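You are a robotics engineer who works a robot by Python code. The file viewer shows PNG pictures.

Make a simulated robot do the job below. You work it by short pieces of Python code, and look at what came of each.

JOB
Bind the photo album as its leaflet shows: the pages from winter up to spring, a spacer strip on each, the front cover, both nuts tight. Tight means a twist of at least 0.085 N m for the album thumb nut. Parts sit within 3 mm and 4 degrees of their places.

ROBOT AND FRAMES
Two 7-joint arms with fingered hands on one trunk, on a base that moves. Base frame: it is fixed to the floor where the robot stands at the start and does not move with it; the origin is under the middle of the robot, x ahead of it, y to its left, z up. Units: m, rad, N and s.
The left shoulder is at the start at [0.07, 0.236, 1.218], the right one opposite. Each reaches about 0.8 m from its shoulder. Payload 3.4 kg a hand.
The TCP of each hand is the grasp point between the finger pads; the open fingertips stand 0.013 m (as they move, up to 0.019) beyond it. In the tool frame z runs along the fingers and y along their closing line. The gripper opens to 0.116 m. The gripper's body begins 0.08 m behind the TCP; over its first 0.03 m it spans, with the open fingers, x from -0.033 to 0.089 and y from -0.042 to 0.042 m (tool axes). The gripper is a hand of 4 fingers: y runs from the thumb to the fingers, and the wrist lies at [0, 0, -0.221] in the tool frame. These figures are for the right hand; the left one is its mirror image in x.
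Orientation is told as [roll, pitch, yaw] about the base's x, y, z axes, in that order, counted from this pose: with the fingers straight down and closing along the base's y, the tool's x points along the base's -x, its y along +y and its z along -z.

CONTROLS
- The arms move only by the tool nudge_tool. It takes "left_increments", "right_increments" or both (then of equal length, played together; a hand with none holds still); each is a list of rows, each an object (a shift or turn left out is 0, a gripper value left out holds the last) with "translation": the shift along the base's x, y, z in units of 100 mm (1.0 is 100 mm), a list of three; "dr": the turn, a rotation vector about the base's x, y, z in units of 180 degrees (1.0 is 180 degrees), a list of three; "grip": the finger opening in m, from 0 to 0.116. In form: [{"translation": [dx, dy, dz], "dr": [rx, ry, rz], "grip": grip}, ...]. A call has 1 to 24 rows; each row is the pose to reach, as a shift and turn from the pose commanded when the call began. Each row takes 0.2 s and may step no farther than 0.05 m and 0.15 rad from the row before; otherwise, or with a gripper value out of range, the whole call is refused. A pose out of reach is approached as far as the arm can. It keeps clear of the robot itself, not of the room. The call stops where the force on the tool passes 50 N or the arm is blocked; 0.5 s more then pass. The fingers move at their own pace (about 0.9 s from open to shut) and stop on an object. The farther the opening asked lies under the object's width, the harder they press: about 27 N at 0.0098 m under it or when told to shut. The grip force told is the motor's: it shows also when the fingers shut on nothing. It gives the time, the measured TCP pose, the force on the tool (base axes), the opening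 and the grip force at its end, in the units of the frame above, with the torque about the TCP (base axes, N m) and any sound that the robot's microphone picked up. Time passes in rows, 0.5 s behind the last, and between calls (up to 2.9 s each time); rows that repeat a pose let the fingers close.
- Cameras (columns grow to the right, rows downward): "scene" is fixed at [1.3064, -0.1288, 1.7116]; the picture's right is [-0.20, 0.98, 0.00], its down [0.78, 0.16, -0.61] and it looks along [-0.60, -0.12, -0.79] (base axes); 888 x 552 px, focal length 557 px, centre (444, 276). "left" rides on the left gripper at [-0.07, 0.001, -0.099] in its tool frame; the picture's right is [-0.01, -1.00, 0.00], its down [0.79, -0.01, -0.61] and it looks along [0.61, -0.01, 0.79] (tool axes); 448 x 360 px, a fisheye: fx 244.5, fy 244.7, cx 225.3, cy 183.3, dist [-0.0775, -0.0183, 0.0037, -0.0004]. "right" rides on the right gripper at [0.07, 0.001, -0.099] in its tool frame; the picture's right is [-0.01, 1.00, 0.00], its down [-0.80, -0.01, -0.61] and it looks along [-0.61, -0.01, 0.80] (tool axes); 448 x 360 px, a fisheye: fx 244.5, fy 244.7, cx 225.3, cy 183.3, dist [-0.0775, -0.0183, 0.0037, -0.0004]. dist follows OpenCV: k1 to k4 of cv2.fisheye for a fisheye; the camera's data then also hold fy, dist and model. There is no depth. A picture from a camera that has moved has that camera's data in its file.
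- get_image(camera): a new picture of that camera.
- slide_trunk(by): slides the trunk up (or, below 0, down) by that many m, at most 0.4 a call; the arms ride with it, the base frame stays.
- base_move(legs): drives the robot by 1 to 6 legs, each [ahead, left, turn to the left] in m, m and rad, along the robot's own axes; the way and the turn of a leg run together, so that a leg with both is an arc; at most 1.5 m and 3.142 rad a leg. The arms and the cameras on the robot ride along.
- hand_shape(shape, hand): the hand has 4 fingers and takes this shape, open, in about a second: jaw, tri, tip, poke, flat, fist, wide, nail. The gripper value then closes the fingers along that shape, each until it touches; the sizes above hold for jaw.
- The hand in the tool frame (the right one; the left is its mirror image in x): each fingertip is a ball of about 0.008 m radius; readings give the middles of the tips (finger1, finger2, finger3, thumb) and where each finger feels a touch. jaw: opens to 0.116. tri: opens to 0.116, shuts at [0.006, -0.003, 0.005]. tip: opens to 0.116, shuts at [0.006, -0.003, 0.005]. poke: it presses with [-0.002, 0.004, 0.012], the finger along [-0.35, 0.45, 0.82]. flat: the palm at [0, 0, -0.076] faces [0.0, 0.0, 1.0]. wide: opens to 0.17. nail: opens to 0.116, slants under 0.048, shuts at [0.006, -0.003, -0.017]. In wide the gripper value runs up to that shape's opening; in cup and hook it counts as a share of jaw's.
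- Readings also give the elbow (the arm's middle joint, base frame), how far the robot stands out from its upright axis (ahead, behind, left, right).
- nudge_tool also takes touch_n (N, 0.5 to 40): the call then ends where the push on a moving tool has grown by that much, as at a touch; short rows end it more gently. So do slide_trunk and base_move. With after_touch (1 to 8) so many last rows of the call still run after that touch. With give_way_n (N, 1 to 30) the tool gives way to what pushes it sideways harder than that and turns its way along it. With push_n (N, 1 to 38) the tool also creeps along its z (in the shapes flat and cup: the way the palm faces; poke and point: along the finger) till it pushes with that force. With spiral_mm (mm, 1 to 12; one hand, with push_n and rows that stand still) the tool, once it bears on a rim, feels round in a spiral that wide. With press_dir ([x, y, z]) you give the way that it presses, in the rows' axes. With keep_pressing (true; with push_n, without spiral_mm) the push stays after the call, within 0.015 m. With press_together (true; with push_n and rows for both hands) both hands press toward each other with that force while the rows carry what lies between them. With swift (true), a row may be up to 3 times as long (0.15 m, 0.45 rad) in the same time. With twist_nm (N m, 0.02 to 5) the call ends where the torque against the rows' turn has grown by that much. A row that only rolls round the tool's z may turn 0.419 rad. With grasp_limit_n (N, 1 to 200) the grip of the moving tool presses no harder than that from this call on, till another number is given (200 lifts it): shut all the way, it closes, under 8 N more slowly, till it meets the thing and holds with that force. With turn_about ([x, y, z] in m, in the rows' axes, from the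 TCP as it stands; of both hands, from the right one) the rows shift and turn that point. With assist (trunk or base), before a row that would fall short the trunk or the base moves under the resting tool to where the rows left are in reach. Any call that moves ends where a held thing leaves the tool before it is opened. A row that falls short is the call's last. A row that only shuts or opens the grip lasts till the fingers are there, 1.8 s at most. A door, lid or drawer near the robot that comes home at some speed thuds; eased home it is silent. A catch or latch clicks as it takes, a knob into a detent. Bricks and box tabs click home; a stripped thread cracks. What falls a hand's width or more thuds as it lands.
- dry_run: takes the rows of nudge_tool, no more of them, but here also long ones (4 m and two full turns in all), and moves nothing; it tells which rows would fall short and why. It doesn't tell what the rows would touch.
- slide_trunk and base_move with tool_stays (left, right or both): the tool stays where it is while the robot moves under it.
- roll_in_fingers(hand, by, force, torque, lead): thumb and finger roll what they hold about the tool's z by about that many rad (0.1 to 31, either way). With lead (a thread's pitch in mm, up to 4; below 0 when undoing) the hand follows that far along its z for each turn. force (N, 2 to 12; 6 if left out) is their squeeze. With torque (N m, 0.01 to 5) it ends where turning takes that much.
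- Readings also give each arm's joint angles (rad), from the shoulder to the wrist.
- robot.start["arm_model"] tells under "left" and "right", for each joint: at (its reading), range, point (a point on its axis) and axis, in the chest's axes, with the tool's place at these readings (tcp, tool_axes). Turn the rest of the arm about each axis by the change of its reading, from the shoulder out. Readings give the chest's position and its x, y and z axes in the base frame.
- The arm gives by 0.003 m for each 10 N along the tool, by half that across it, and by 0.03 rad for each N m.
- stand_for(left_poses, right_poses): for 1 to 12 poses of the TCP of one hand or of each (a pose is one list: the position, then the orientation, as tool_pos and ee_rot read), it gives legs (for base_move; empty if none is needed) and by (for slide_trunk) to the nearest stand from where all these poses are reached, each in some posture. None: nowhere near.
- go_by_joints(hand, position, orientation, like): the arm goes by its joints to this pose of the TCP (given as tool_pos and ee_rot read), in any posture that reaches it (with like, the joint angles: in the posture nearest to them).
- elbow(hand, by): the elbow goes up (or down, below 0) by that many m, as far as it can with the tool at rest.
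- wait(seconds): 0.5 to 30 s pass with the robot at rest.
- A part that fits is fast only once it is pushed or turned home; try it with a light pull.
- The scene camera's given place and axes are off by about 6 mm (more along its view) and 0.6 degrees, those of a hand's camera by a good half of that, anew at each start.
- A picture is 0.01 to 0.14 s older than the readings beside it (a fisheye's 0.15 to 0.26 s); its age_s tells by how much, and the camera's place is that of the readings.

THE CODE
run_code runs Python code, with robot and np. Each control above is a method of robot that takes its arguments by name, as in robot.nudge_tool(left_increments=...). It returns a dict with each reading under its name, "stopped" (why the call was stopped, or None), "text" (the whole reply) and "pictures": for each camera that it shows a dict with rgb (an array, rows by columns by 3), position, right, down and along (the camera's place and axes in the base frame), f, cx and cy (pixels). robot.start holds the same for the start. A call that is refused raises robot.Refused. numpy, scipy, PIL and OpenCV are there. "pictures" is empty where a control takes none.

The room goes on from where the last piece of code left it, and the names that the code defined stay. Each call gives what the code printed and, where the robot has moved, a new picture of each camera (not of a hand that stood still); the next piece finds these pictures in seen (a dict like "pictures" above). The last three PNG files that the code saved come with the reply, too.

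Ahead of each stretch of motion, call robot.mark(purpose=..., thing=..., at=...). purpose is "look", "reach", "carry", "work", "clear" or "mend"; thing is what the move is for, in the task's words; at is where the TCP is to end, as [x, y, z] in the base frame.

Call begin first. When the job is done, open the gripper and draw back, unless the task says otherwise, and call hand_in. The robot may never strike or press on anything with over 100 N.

Request:
begin()

```text
The code runs in /workdir/runs/start0.
time: 0.0
left_tool_pos: [0.4045, -0.0736, 1.0356]
left_ee_rot: [-0.001, 0.001, -0.001]
left_ft_force: [0.9, 0.3, 0.5]
left_wrist_torque: [0.0, 0.02, -0.01]
left_width: 0.1158
left_gripper_force: 0.0
left_shape: jaw
left_fingertips: [[-0.0193, 0.066, 0.0051], [0.0183, 0.0657, 0.0053], [0.0194, -0.0661, 0.0051], [-0.0188, -0.066, 0.0049]]
left_joint angles: [1.492, 0.051, -1.372, 1.538, -1.66, 1.763, -0.099]
left_elbow: [0.3452, 0.2233, 1.2015]
right_tool_pos: [0.3268, -0.3445, 1.0955]
right_ee_rot: [0.002, -0.001, -0.003]
right_ft_force: [-0.8, -0.1, -1.0]
right_wrist_torque: [0.0, -0.02, 0.02]
right_width: 0.1159
right_gripper_force: 0.1
right_shape: jaw
right_fingertips: [[0.0196, 0.0662, 0.0054], [-0.0195, 0.0664, 0.0048], [-0.0197, -0.066, 0.0055], [0.0191, -0.0658, 0.0048]]
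right_joint angles: [0.396, 1.939, -0.159, 2.283, -1.147, 1.539, 2.175]
right_elbow: [0.0618, -0.4948, 1.3181]
trunk travel left (down, up): [-0.725, 0.215]
robot x, y, heading: [-0.0016, 0.0012, 0.001]
stands out: [0.501, 0.263, 0.293, 0.57]
chest position: [0.0025, -0.0025, 1.2183]
chest axes: [[1.0, 0.0, -0.0022], [0.0, 1.0, 0.0016], [0.0022, -0.0016, 1.0]]
at 0 s; pictures: scene, right, left
```

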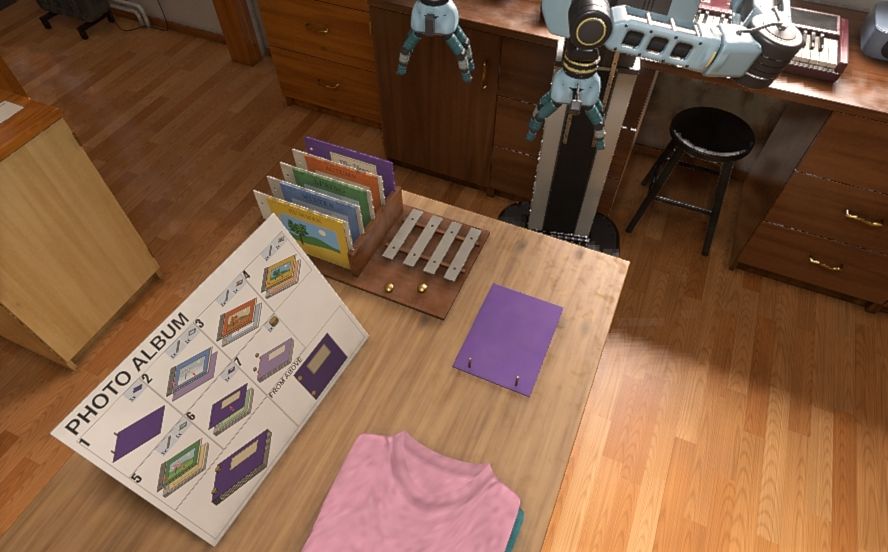

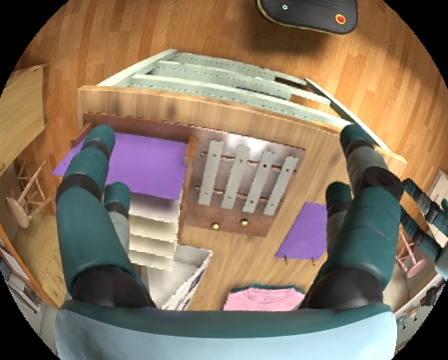

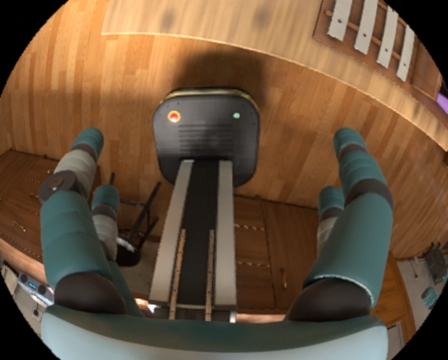

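```python
import numpy as np, cv2
from PIL import Image
print(robot.start.keys())
P=robot.start['pictures']
for k,v in P.items():
    print(k,{a:b for a,b in v.items() if a!='rgb'})
print(robot.start['arm_model'])
def crop(img,x0,y0,x1,y1,s,name):
    c=img[y0:y1,x0:x1]
    c=cv2.resize(c,None,fx=s,fy=s,interpolation=cv2.INTER_CUBIC)
    Image.fromarray(c).save(name)
S=P['scene']['rgb']
Image.fromarray(S).save('s0.png')
crop(S,40,200,380,552,3.5,'a.png')
crop(S,240,120,580,410,4,'b.png')
crop(P['right']['rgb'],40,90,360,300,4,'c.png')
```

```text
dict_keys(['stopped', 'text', 'time', 'left_tool_pos', 'left_ee_rot', 'left_ft_force', 'left_wrist_torque', 'left_width', 'left_gripper_force', 'left_shape', 'left_fingertips', 'left_joint angles', 'left_elbow', 'right_tool_pos', 'right_ee_rot', 'right_ft_force', 'right_wrist_torque', 'right_width', 'right_gripper_force', 'right_shape', 'right_fingertips', 'right_joint angles', 'right_elbow', 'trunk travel left (down, up)', 'robot x, y, heading', 'stands out', 'chest position', 'chest axes', 'pictures', 'arm_model'])
scene {'position': array([ 1.3064, -0.1288,  1.7116]), 'right': array([-0.1959,  0.9806,  0.    ]), 'down': array([ 0.7766,  0.1552, -0.6106]), 'along': array([-0.5987, -0.1196, -0.792 ]), 'f': 556.8, 'cx': 444.0, 'cy': 276.0, 'age_s': 0.111}
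right {'position': array([ 0.2595, -0.3443,  1.1932]), 'right': array([0.0099, 0.9999, 0.0016]), 'down': array([ 0.7945, -0.0088,  0.6072]), 'along': array([ 0.6072, -0.0047, -0.7945]), 'f': 244.5, 'cx': 225.3, 'cy': 183.3, 'fy': 244.7, 'dist': array([-0.0775, -0.0183,  0.0037, -0.0004]), 'model': 'fisheye', 'age_s': 0.241}
left {'position': array([ 0.4748, -0.0738,  1.1342]), 'right': array([ 0.0099, -1.    , -0.0013]), 'down': array([-0.7935, -0.0086,  0.6085]), 'along': array([-0.6085, -0.0049, -0.7936]), 'f': 244.5, 'cx': 225.3, 'cy': 183.3, 'fy': 244.7, 'dist': array([-0.0775, -0.0183,  0.0037, -0.0004]), 'model': 'fisheye', 'age_s': 0.198}
{'left': {'at': [1.49138, 0.05009, -1.37113, 1.53711, -1.65998, 1.76226, -0.10018], 'range': [[-1.15192, 2.96706], [-0.40143, 2.56563], [-2.56563, 2.56563], [0.03491, 2.51327], [-2.86234, 2.86234], [-2.00713, 2.00713], [-3.00197, 3.00197]], 'point': [[0.0674, 0.1712, 0.0], [0.0674, 0.2381, -0.0001], [0.1491, 0.2422, -0.0065], [0.3416, 0.2237, -0.0156], [0.3795, 0.1312, 0.0007], [0.3997, -0.0703, 0.0405], [0.3999, -0.0704, -0.0145]], 'axis': [[0.0, -1.0, 0.0016], [0.0771, 0.0016, 0.997], [-0.9958, -0.0499, 0.0771], [-0.0657, -0.1998, -0.9776], [-0.0976, 0.9763, -0.1929], [0.995, 0.1003, 0.0039], [-0.0041, 0.0022, 1.0]], 'slides': [False, False, False, False, False, False, False], 'tcp': [0.4006, -0.0708, -0.1809], 'tool_axes': [[-1.0, -0.0002, -0.0041], [-0.0002, 1.0, -0.0022], [0.0041, -0.0022, -1.0]]}, 'right': {'at': [0.39654, 1.93941, -0.15813, 2.28324, -1.14703, 1.53886, 2.17485], 'range': [[-1.15192, 2.96706], [-0.40143, 2.56563], [-2.56563, 2.56563], [0.03491, 2.51327], [-2.86234, 2.86234], [-2.00713, 2.00713], [-3.00197, 3.00197]], 'point': [[0.0674, -0.1672, 0.0005], [0.0674, -0.2341, 0.0006], [0.0559, -0.3106, 0.028], [0.0568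, -0.4907, 0.099], [0.1519, -0.457, 0.1079], [0.3218, -0.34, 0.1017], [0.322, -0.3401, 0.0467]], 'axis': [[0.0, -1.0, 0.0016], [-0.9216, -0.0006, -0.3883], [-0.1399, -0.9323, 0.3335], [-0.2126, 0.3573, 0.9095], [0.8233, 0.5668, -0.0302], [-0.5672, 0.8236, -0.0039], [0.0036, -0.0022, -1.0]], 'slides': [False, False, False, False, False, False, False], 'tcp': [0.3226, -0.3405, -0.1198], 'tool_axes': [[-1.0, 0.001, -0.0036], [0.001, 1.0, -0.0022], [0.0036, -0.0022, -1.0]]}}
at 0 s; pictures: a.png, b.png, c.png
```

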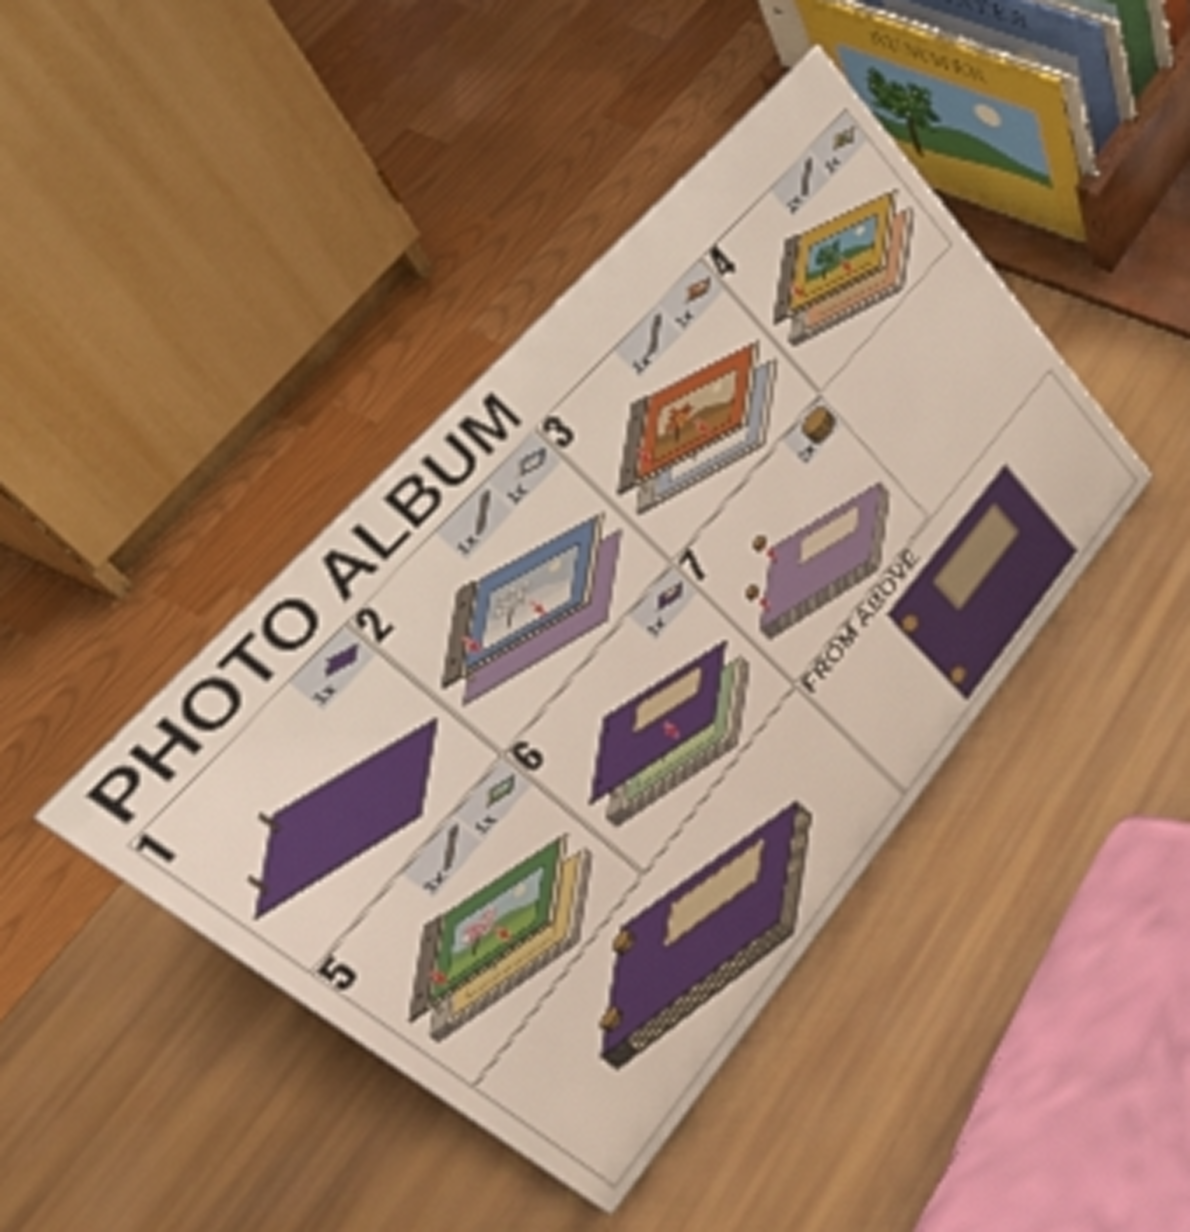

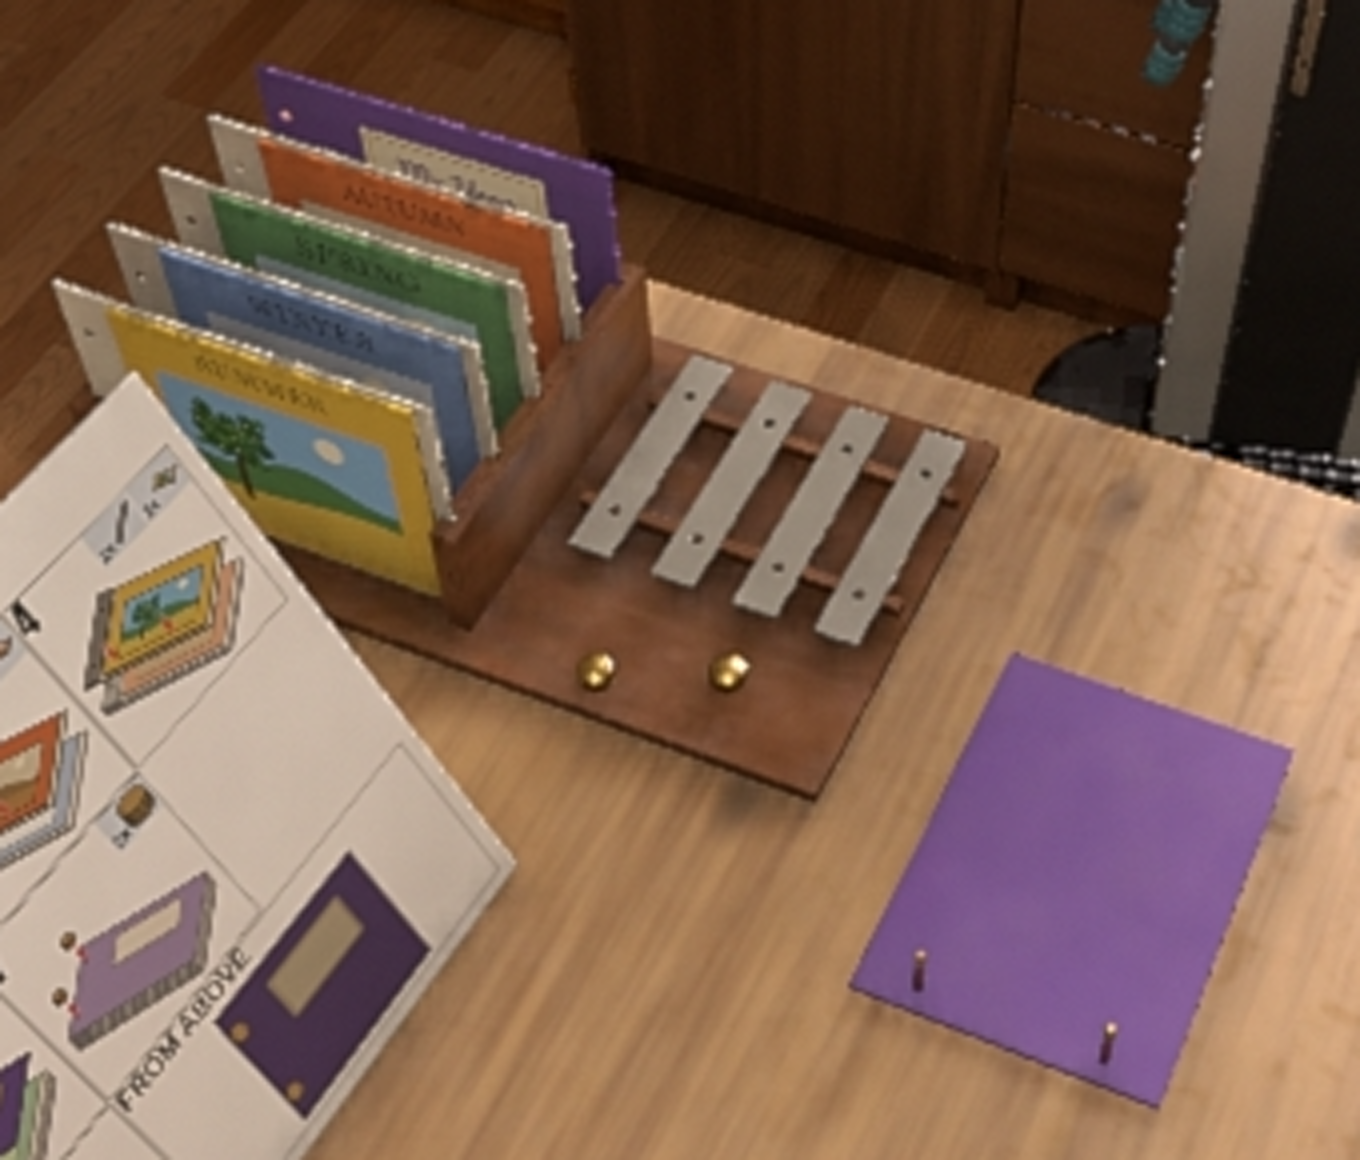

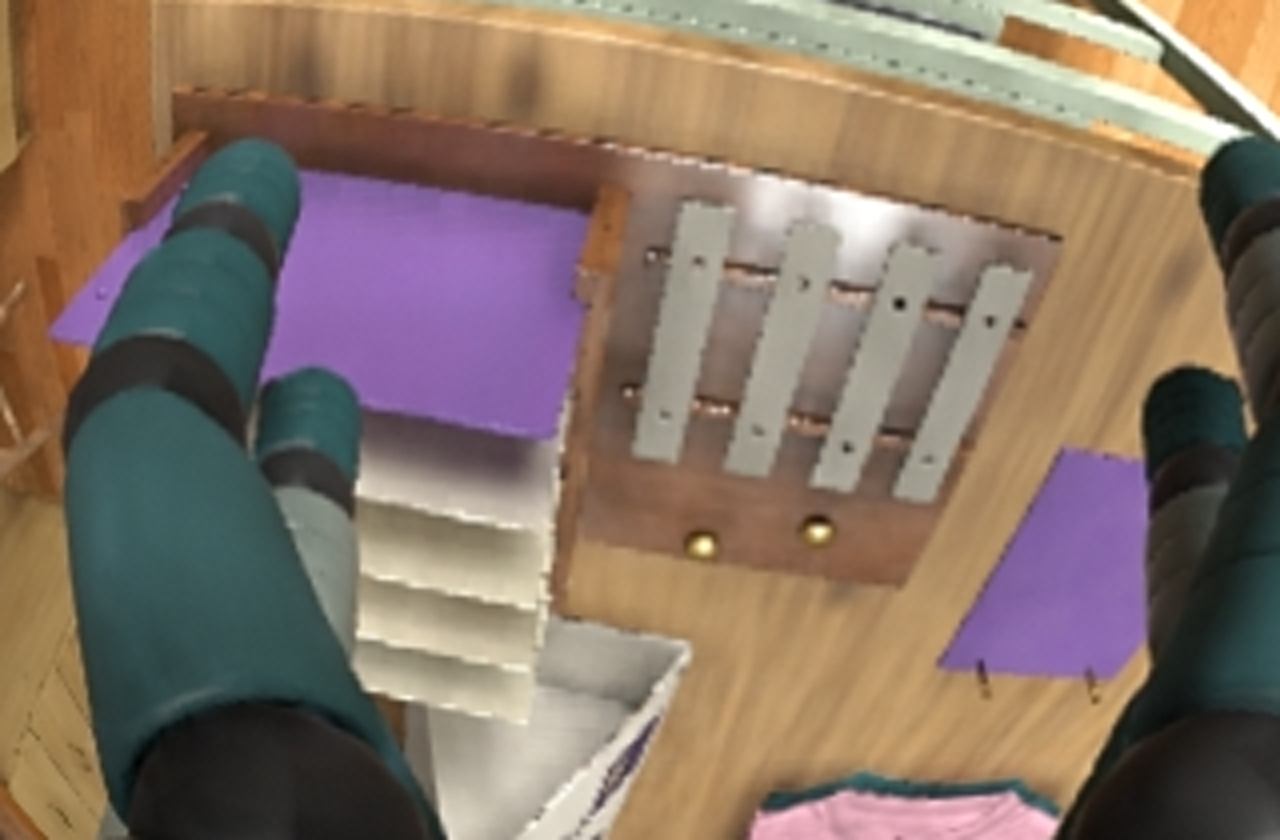

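```python
from scipy.spatial.transform import Rotation as Rot
from scipy.optimize import least_squares
np.set_printoptions(precision=4,suppress=True,linewidth=150)
def camR(c): 
    M=np.array([c['right'],c['down'],c['along']],float).T
    U,_,Vt=np.linalg.svd(M); return U@Vt
def ray(c,u,v):
    if c.get('model')=='fisheye':
        x=(u-c['cx'])/c['f']; y=(v-c['cy'])/c['fy']; td=np.hypot(x,y); th=td; k=c['dist']
        for _ in range(30):
            f=th*(1+k[0]*th**2+k[1]*th**4+k[2]*th**6+k[3]*th**8)-td
            df=1+3*k[0]*th**2+5*k[1]*th**4+7*k[2]*th**6+9*k[3]*th**8
            th-=f/df
        d=np.array([np.sin(th)*x/max(td,1e-9),np.sin(th)*y/max(td,1e-9),np.cos(th)])
    else:
        d=np.array([(u-c['cx'])/c['f'],(v-c['cy'])/c['f'],1.]); d/=np.linalg.norm(d)
    return np.array(c['position'],float),camR(c)@d
def proj(c,p):
    p=np.asarray(p,float)
    q=(p-np.array(c['position']))@camR(c)
    if c.get('model')=='fisheye':
        r=np.hypot(q[...,0],q[...,1]); th=np.arctan2(r,q[...,2]); k=c['dist']
        td=th*(1+k[0]*th**2+k[1]*th**4+k[2]*th**6+k[3]*th**8); r=np.maximum(r,1e-9)
        return np.stack([c['cx']+c['f']*td*q[...,0]/r,c['cy']+c['fy']*td*q[...,1]/r],-1)
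    return np.stack([c['cx']+c['f']*q[...,0]/q[...,2],c['cy']+c['f']*q[...,1]/q[...,2]],-1)
def onz(c,u,v,z):
    o,d=ray(c,u,v); return o+d*(z-o[2])/d[2]
def tri(obs):
    A=np.zeros((3,3));b=np.zeros(3);R=[]
    for c,u,v in obs:
        o,d=ray(c,u,v);M=np.eye(3)-np.outer(d,d);A+=M;b+=M@o;R.append((o,M))
    p=np.linalg.solve(A,b); return p,[round(float(np.linalg.norm(M@(p-o))),4) for o,M in R]
sc=P['scene'];rc=P['right'];lc=P['left']
def B(x,y): return (240+(x+.5)/4-.5,120+(y+.5)/4-.5)
def C(x,y): return (40+(x+.5)/4-.5,90+(y+.5)/4-.5)
pairs={'nut1':((597,670),(702,545)),'nut2':((729,671),(817,531)),'trayNL':((998,447),(1062,238)),'trayFL':((815,795),(903,585)),
'backNR':((1017,653),(1062,449)),'backFR':((850,987),(940,666)),
's1h1':((690,396),(699,261)),'s1h2':((615,510),(665,414)),'s2h1':((769,423),(803,284)),'s2h2':((697,539),(757,431)),
's3h1':((847,448),(899,303)),'s3h2':((778,567),(847,447)),'s4h1':((925,473),(990,320)),'s4h2':((858,594),(928,459)),
'covTR':((611,172),(549,437)),'covTL':((260,66),(51,334)),'covhole':((286,115),(101,294)),'sumTR':((428,405),(527,722)),'winTR':((478,340),(530,665)),'sprTR':((523,280),(535,604)),'autTR':((567,224),(541,532)),
'post1b':((918,990),(980,662)),'post1t':((920,955),(987,696)),'post2b':((1106,1062),(1089,671)),'post2t':((1111,1027),(1096,701)),'leafc':((515,862),(690,648))}
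for k,(a,b) in pairs.items():
    print(k,*tri([(sc,*B(*a)),(rc,*C(*b))]))
```

```text
nut1 [ 0.6747 -0.3697  0.8106] [0.0016, 0.0016]
nut2 [ 0.663  -0.3041  0.8114] [0.0014, 0.0014]
trayNL [ 0.4779 -0.1932  0.8021] [0.0, 0.0]
trayFL [ 0.7226 -0.2476  0.8038] [0.0009, 0.0009]
backNR [ 0.615  -0.1645  0.7996] [0.0017, 0.0017]
backFR [ 0.8198 -0.2104  0.8   ] [0.0003, 0.0003]
s1h1 [ 0.4845 -0.3652  0.814 ] [0.0004, 0.0004]
s1h2 [ 0.5733 -0.3853  0.8144] [0.0007, 0.0007]
s2h1 [ 0.4967 -0.3181  0.8149] [0.0004, 0.0004]
s2h2 [ 0.5847 -0.3385  0.8147] [0.0011, 0.0011]
s3h1 [ 0.5069 -0.2728  0.8154] [0.0005, 0.0005]
s3h2 [ 0.5956 -0.2923  0.8157] [0.0006, 0.0006]
s4h1 [ 0.5164 -0.2278  0.8156] [0.0, 0.0]
s4h2 [ 0.6052 -0.2483  0.8157] [0.0006, 0.0006]
covTR [ 0.4669 -0.4069  0.9536] [0.003, 0.003]
covTL [ 0.4202 -0.6103  0.9528] [0.0012, 0.0012]
covhole [ 0.4222 -0.6011  0.9229] [0.0014, 0.0014]
sumTR [ 0.6431 -0.447   0.9555] [0.0013, 0.0013]
winTR [ 0.5968 -0.4369  0.9544] [0.0014, 0.0014]
sprTR [ 0.5535 -0.427   0.9549] [0.0014, 0.0014]
autTR [ 0.511  -0.417   0.9554] [0.002, 0.002]
post1b [ 0.8162 -0.1806  0.8012] [0.0008, 0.0008]
post1t [ 0.8152 -0.1807  0.8319] [0.0005, 0.0005]
post2b [ 0.8367 -0.0916  0.8038] [0.0005, 0.0005]
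post2t [ 0.8347 -0.0928  0.833 ] [0.0007, 0.0007]
leafc [ 0.7866 -0.3819  0.8023] [0.0022, 0.0022]
at 0 s; pictures: none, as the robot has not moved
```

```python
def ortho(c,x0,x1,y0,y1,z,res=0.0005):
    # picture: up = +x, left = +y
    xs=np.arange(x1,x0,-res); ys=np.arange(y1,y0,-res)
    X,Y=np.meshgrid(xs,ys,indexing='ij')
    uv=proj(c,np.stack([X,Y,np.full_like(X,z)],-1)).astype(np.float32)
    return cv2.remap(c['rgb'],uv[...,0],uv[...,1],cv2.INTER_CUBIC)
def grid(im,x0,x1,y0,y1,res,step=0.05):
    im=im.copy()
    for x in np.arange(np.ceil(x0/step)*step,x1,step):
        r=int(round((x1-x)/res)); cv2.line(im,(0,r),(12,r),(255,255,0),1); cv2.putText(im,'%.3f'%x,(14,r+4),0,0.4,(255,255,0),1)
    for y in np.arange(np.ceil(y0/step)*step,y1,step):
        r=int(round((y1-y)/res)); cv2.line(im,(r,0),(r,12),(255,255,0),1); cv2.putText(im,'%.3f'%y,(r-18,24),0,0.4,(255,255,0),1)
    return im
a=(0.3,1.15,-0.8,0.2)
Image.fromarray(grid(ortho(sc,*a,0.8,0.0008),*a,0.0008)).save('a.png')
src=np.float32([[40+36/3.5,200+818/3.5],[40+819/3.5,200+44/3.5],[40+1151/3.5,200+474/3.5],[40+612/3.5,200+1213/3.5]])
H=cv2.getPerspectiveTransform(src,np.float32([[0,0],[1400,0],[1400,1000],[0,1000]]))
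Image.fromarray(cv2.warpPerspective(S,H,(1400,1000),flags=cv2.INTER_CUBIC)).save('b.png')
for nm,uv in dict(tblNL=(629,262),tblN=(403,190),tblL=(543,551),backNL=B(1292,750),backFL=B(1157,1107),backNR=B(1017,653),backFR=B(850,987),leafF=(215,546)).items():
    print(nm,onz(sc,*uv,0.8))
# rack
for nm,(a,b) in {'wall_near_bot':((652,362),(620,215)),'wall_near_top':((643,268),(614,272)),'wall_far_top':((457,545),(566,610))}.items():
    print(nm,*tri([(sc,*B(*a)),(rc,*C(*b))]))
crop(S,240,120,420,290,7,'c.png')
```

```text
tblNL [0.5043 0.1087 0.8   ]
tblN [ 0.3862 -0.4108  0.8   ]
tblL [ 1.098  -0.0193  0.8   ]
backNL [ 0.6475 -0.0207  0.8   ]
backFL [ 0.8519 -0.0662  0.8   ]
backNR [ 0.6147 -0.1628  0.8   ]
backFR [ 0.8199 -0.2108  0.8   ]
leafF [ 1.1878 -0.5039  0.8   ]
wall_near_bot [ 0.4607 -0.3963  0.8116] [0.0038, 0.0038]
wall_near_top [ 0.4528 -0.3953  0.8749] [0.0003, 0.0003]
wall_far_top [ 0.6583 -0.4395  0.8736] [0.0015, 0.0015]
at 0 s; pictures: a.png, b.png, c.png
```

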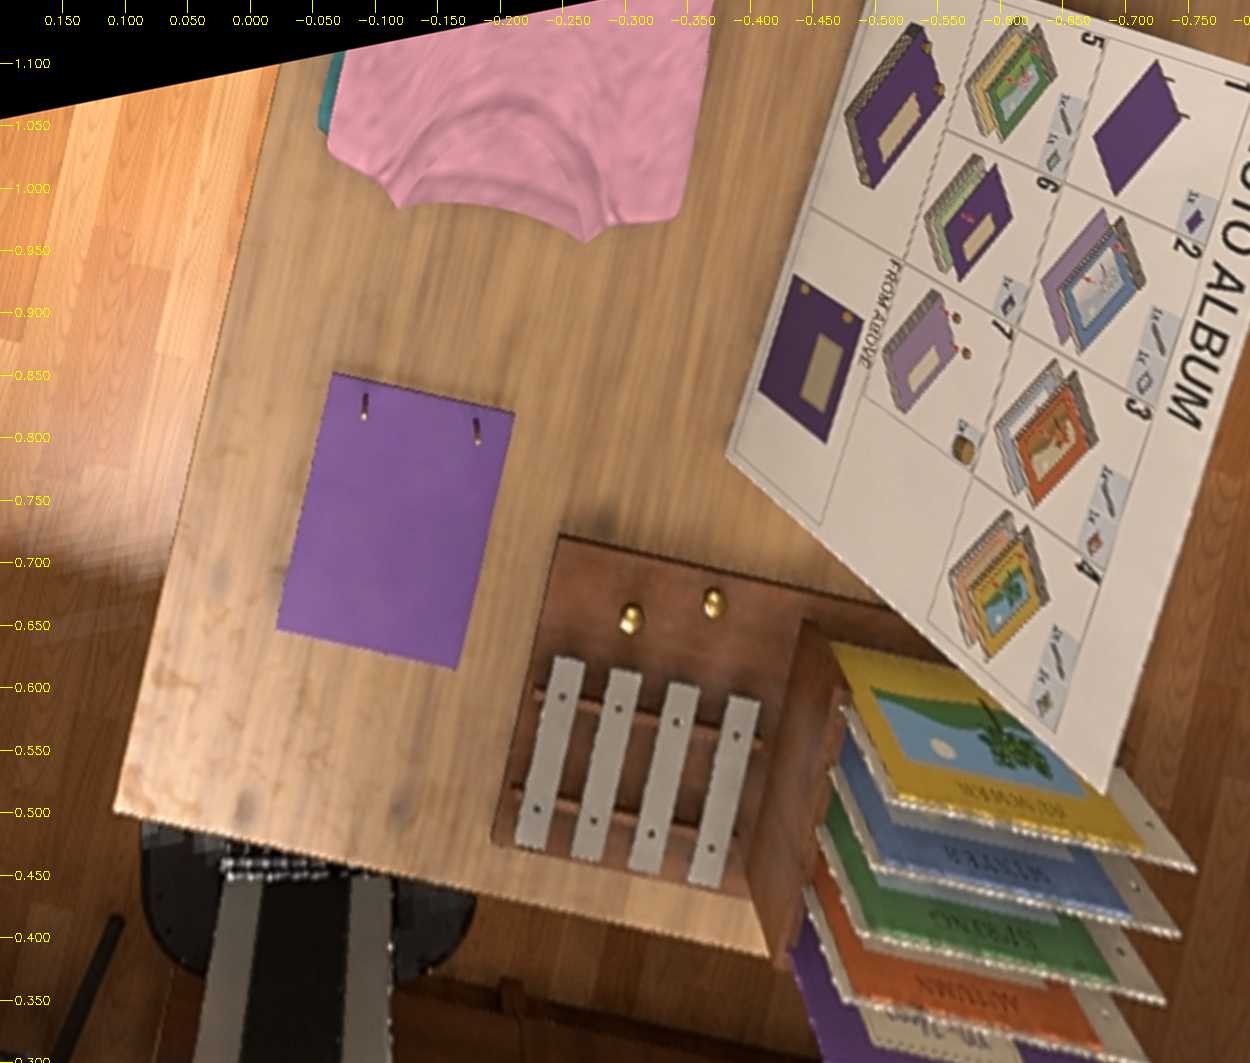

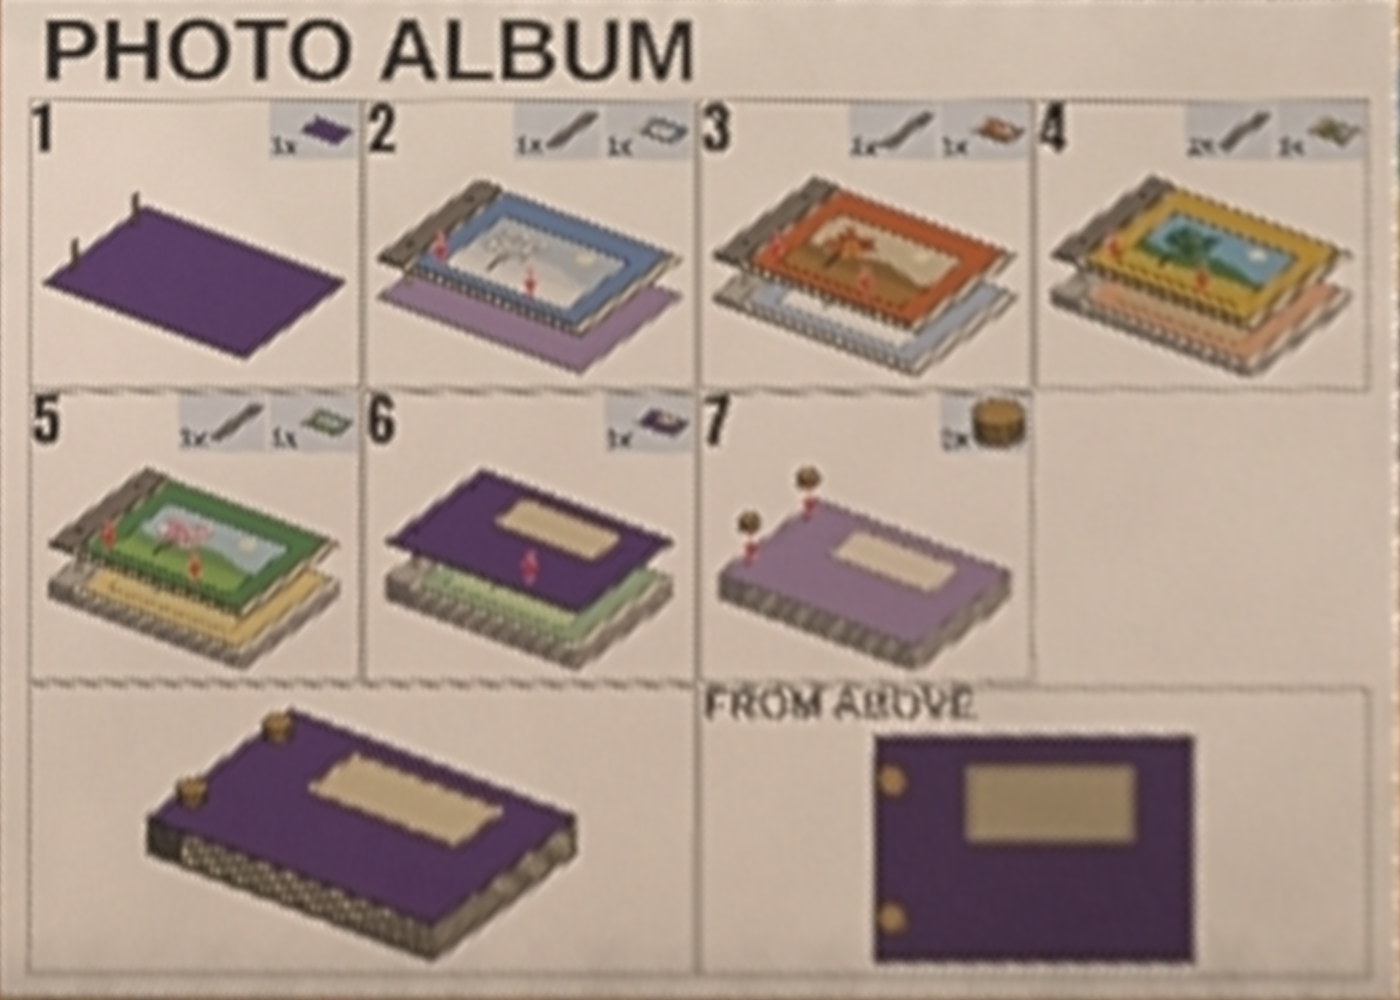

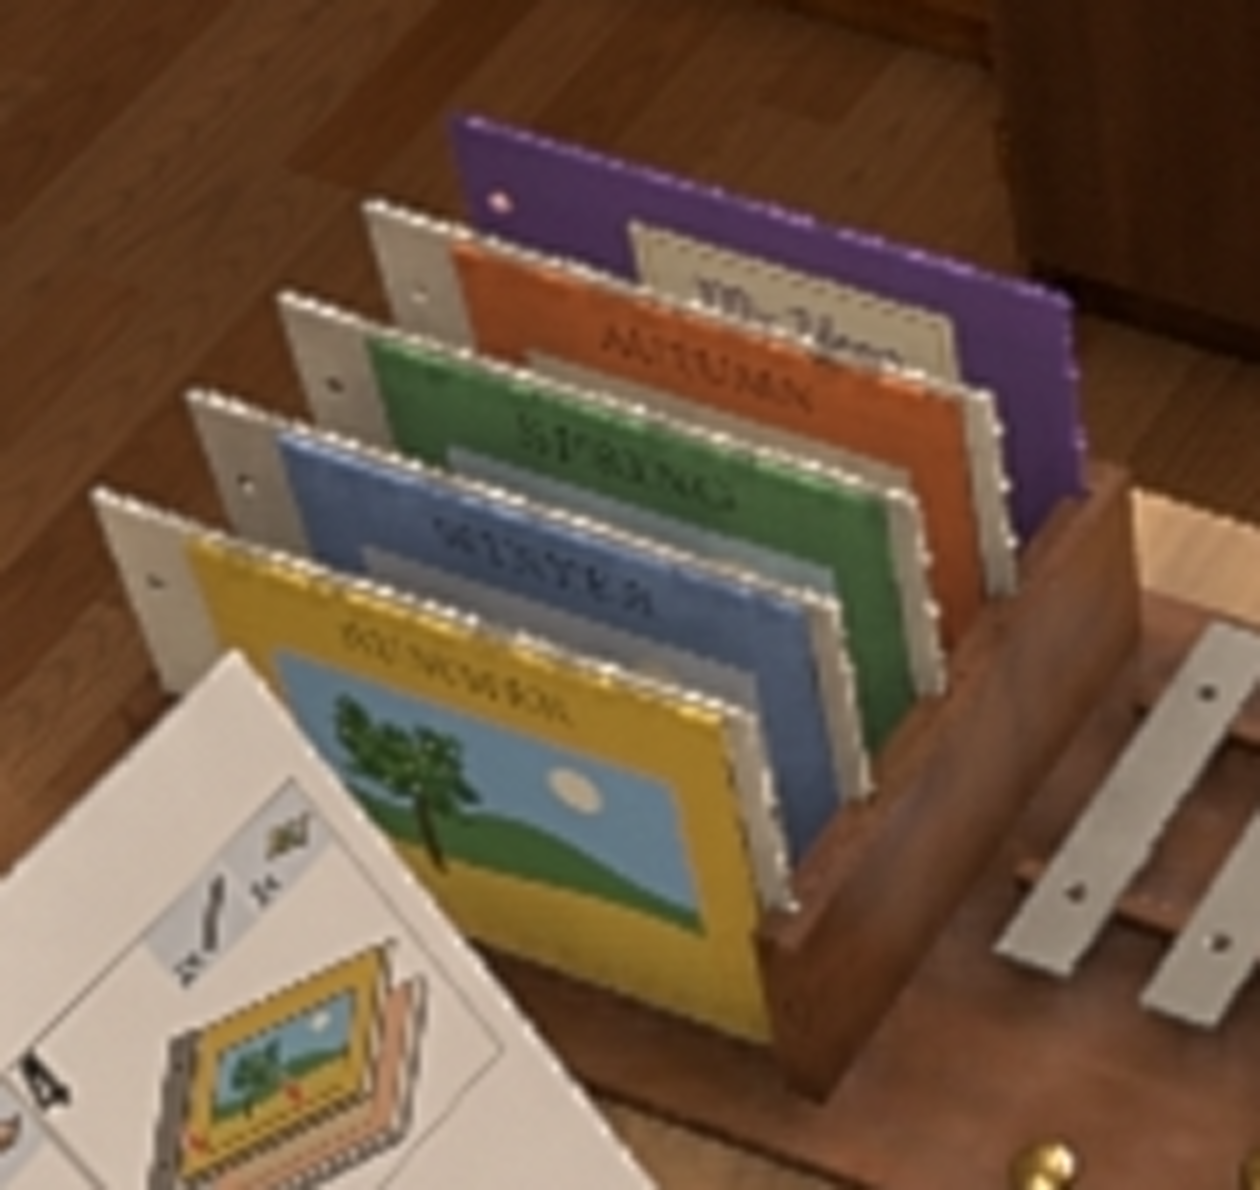

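```python
crop(P['right']['rgb'],0,0,448,200,3,'a.png')
crop(P['left']['rgb'],0,0,448,360,3,'b.png')
crop(S,380,0,888,330,2.6,'c.png')
print('base front (left cam), for heights')
for z in (0.15,0.2,0.25,0.3):
    print(z,[onz(lc,u,v,z)[:2] for u,v in ((207,88),(160,100),(255,102),(153,130),(261,135),(160,178))],[onz(rc,u,v,z)[:2] for u,v in ((310,31),(262,15),(355,28))])
for nm,uv in dict(tc=(80,87),tl=(405,160)).items(): print(nm,onz(rc,*uv,0.8))
for z in (0,0.1,0.2,0.3):
    print(z,[onz(rc,u,v,z)[:2] for u,v in ((174,49),(240,60),(310,79))])
```

```text
base front (left cam), for heights
0.15 [array([0.2134, 0.0003]), array([0.1677, 0.205 ]), array([ 0.1534, -0.201 ]), array([0.0233, 0.2536]), array([-0.0043, -0.238 ]), array([-0.2492,  0.2562])] [array([0.2325, 0.024 ]), array([ 0.1829, -0.19  ]), array([0.1539, 0.2625])]
0.2 [array([ 0.2267, -0.0035]), array([0.1833, 0.1909]), array([ 0.1697, -0.1945]), array([0.0463, 0.237 ]), array([ 0.0201, -0.2296]), array([-0.2124,  0.2395])] [array([0.2338, 0.0063]), array([ 0.1866, -0.1974]), array([0.159 , 0.2334])]
0.25 [array([ 0.24  , -0.0072]), array([0.1989, 0.1767]), array([ 0.186 , -0.1881]), array([0.0692, 0.2203]), array([ 0.0444, -0.2213]), array([-0.1756,  0.2227])] [array([ 0.2351, -0.0113]), array([ 0.1903, -0.2048]), array([0.164 , 0.2043])]
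0.3 [array([ 0.2533, -0.011 ]), array([0.2145, 0.1625]), array([ 0.2024, -0.1816]), array([0.0921, 0.2037]), array([ 0.0687, -0.213 ]), array([-0.1388,  0.2059])] [array([ 0.2364, -0.029 ]), array([ 0.1939, -0.2122]), array([0.1691, 0.1753])]
tc [ 0.3275 -0.6197  0.8   ]
tl [0.4922 0.0999 0.8   ]
0 [array([ 0.3501, -0.5919]), array([ 0.4243, -0.2731]), array([0.501 , 0.0913])]
0.1 [array([ 0.3425, -0.5712]), array([ 0.4105, -0.2791]), array([0.4808, 0.0548])]
0.2 [array([ 0.3349, -0.5504]), array([ 0.3967, -0.285 ]), array([0.4605, 0.0183])]
0.3 [array([ 0.3273, -0.5297]), array([ 0.3829, -0.291 ]), array([ 0.4403, -0.0182])]
at 0 s; pictures: a.png, b.png, c.png
```

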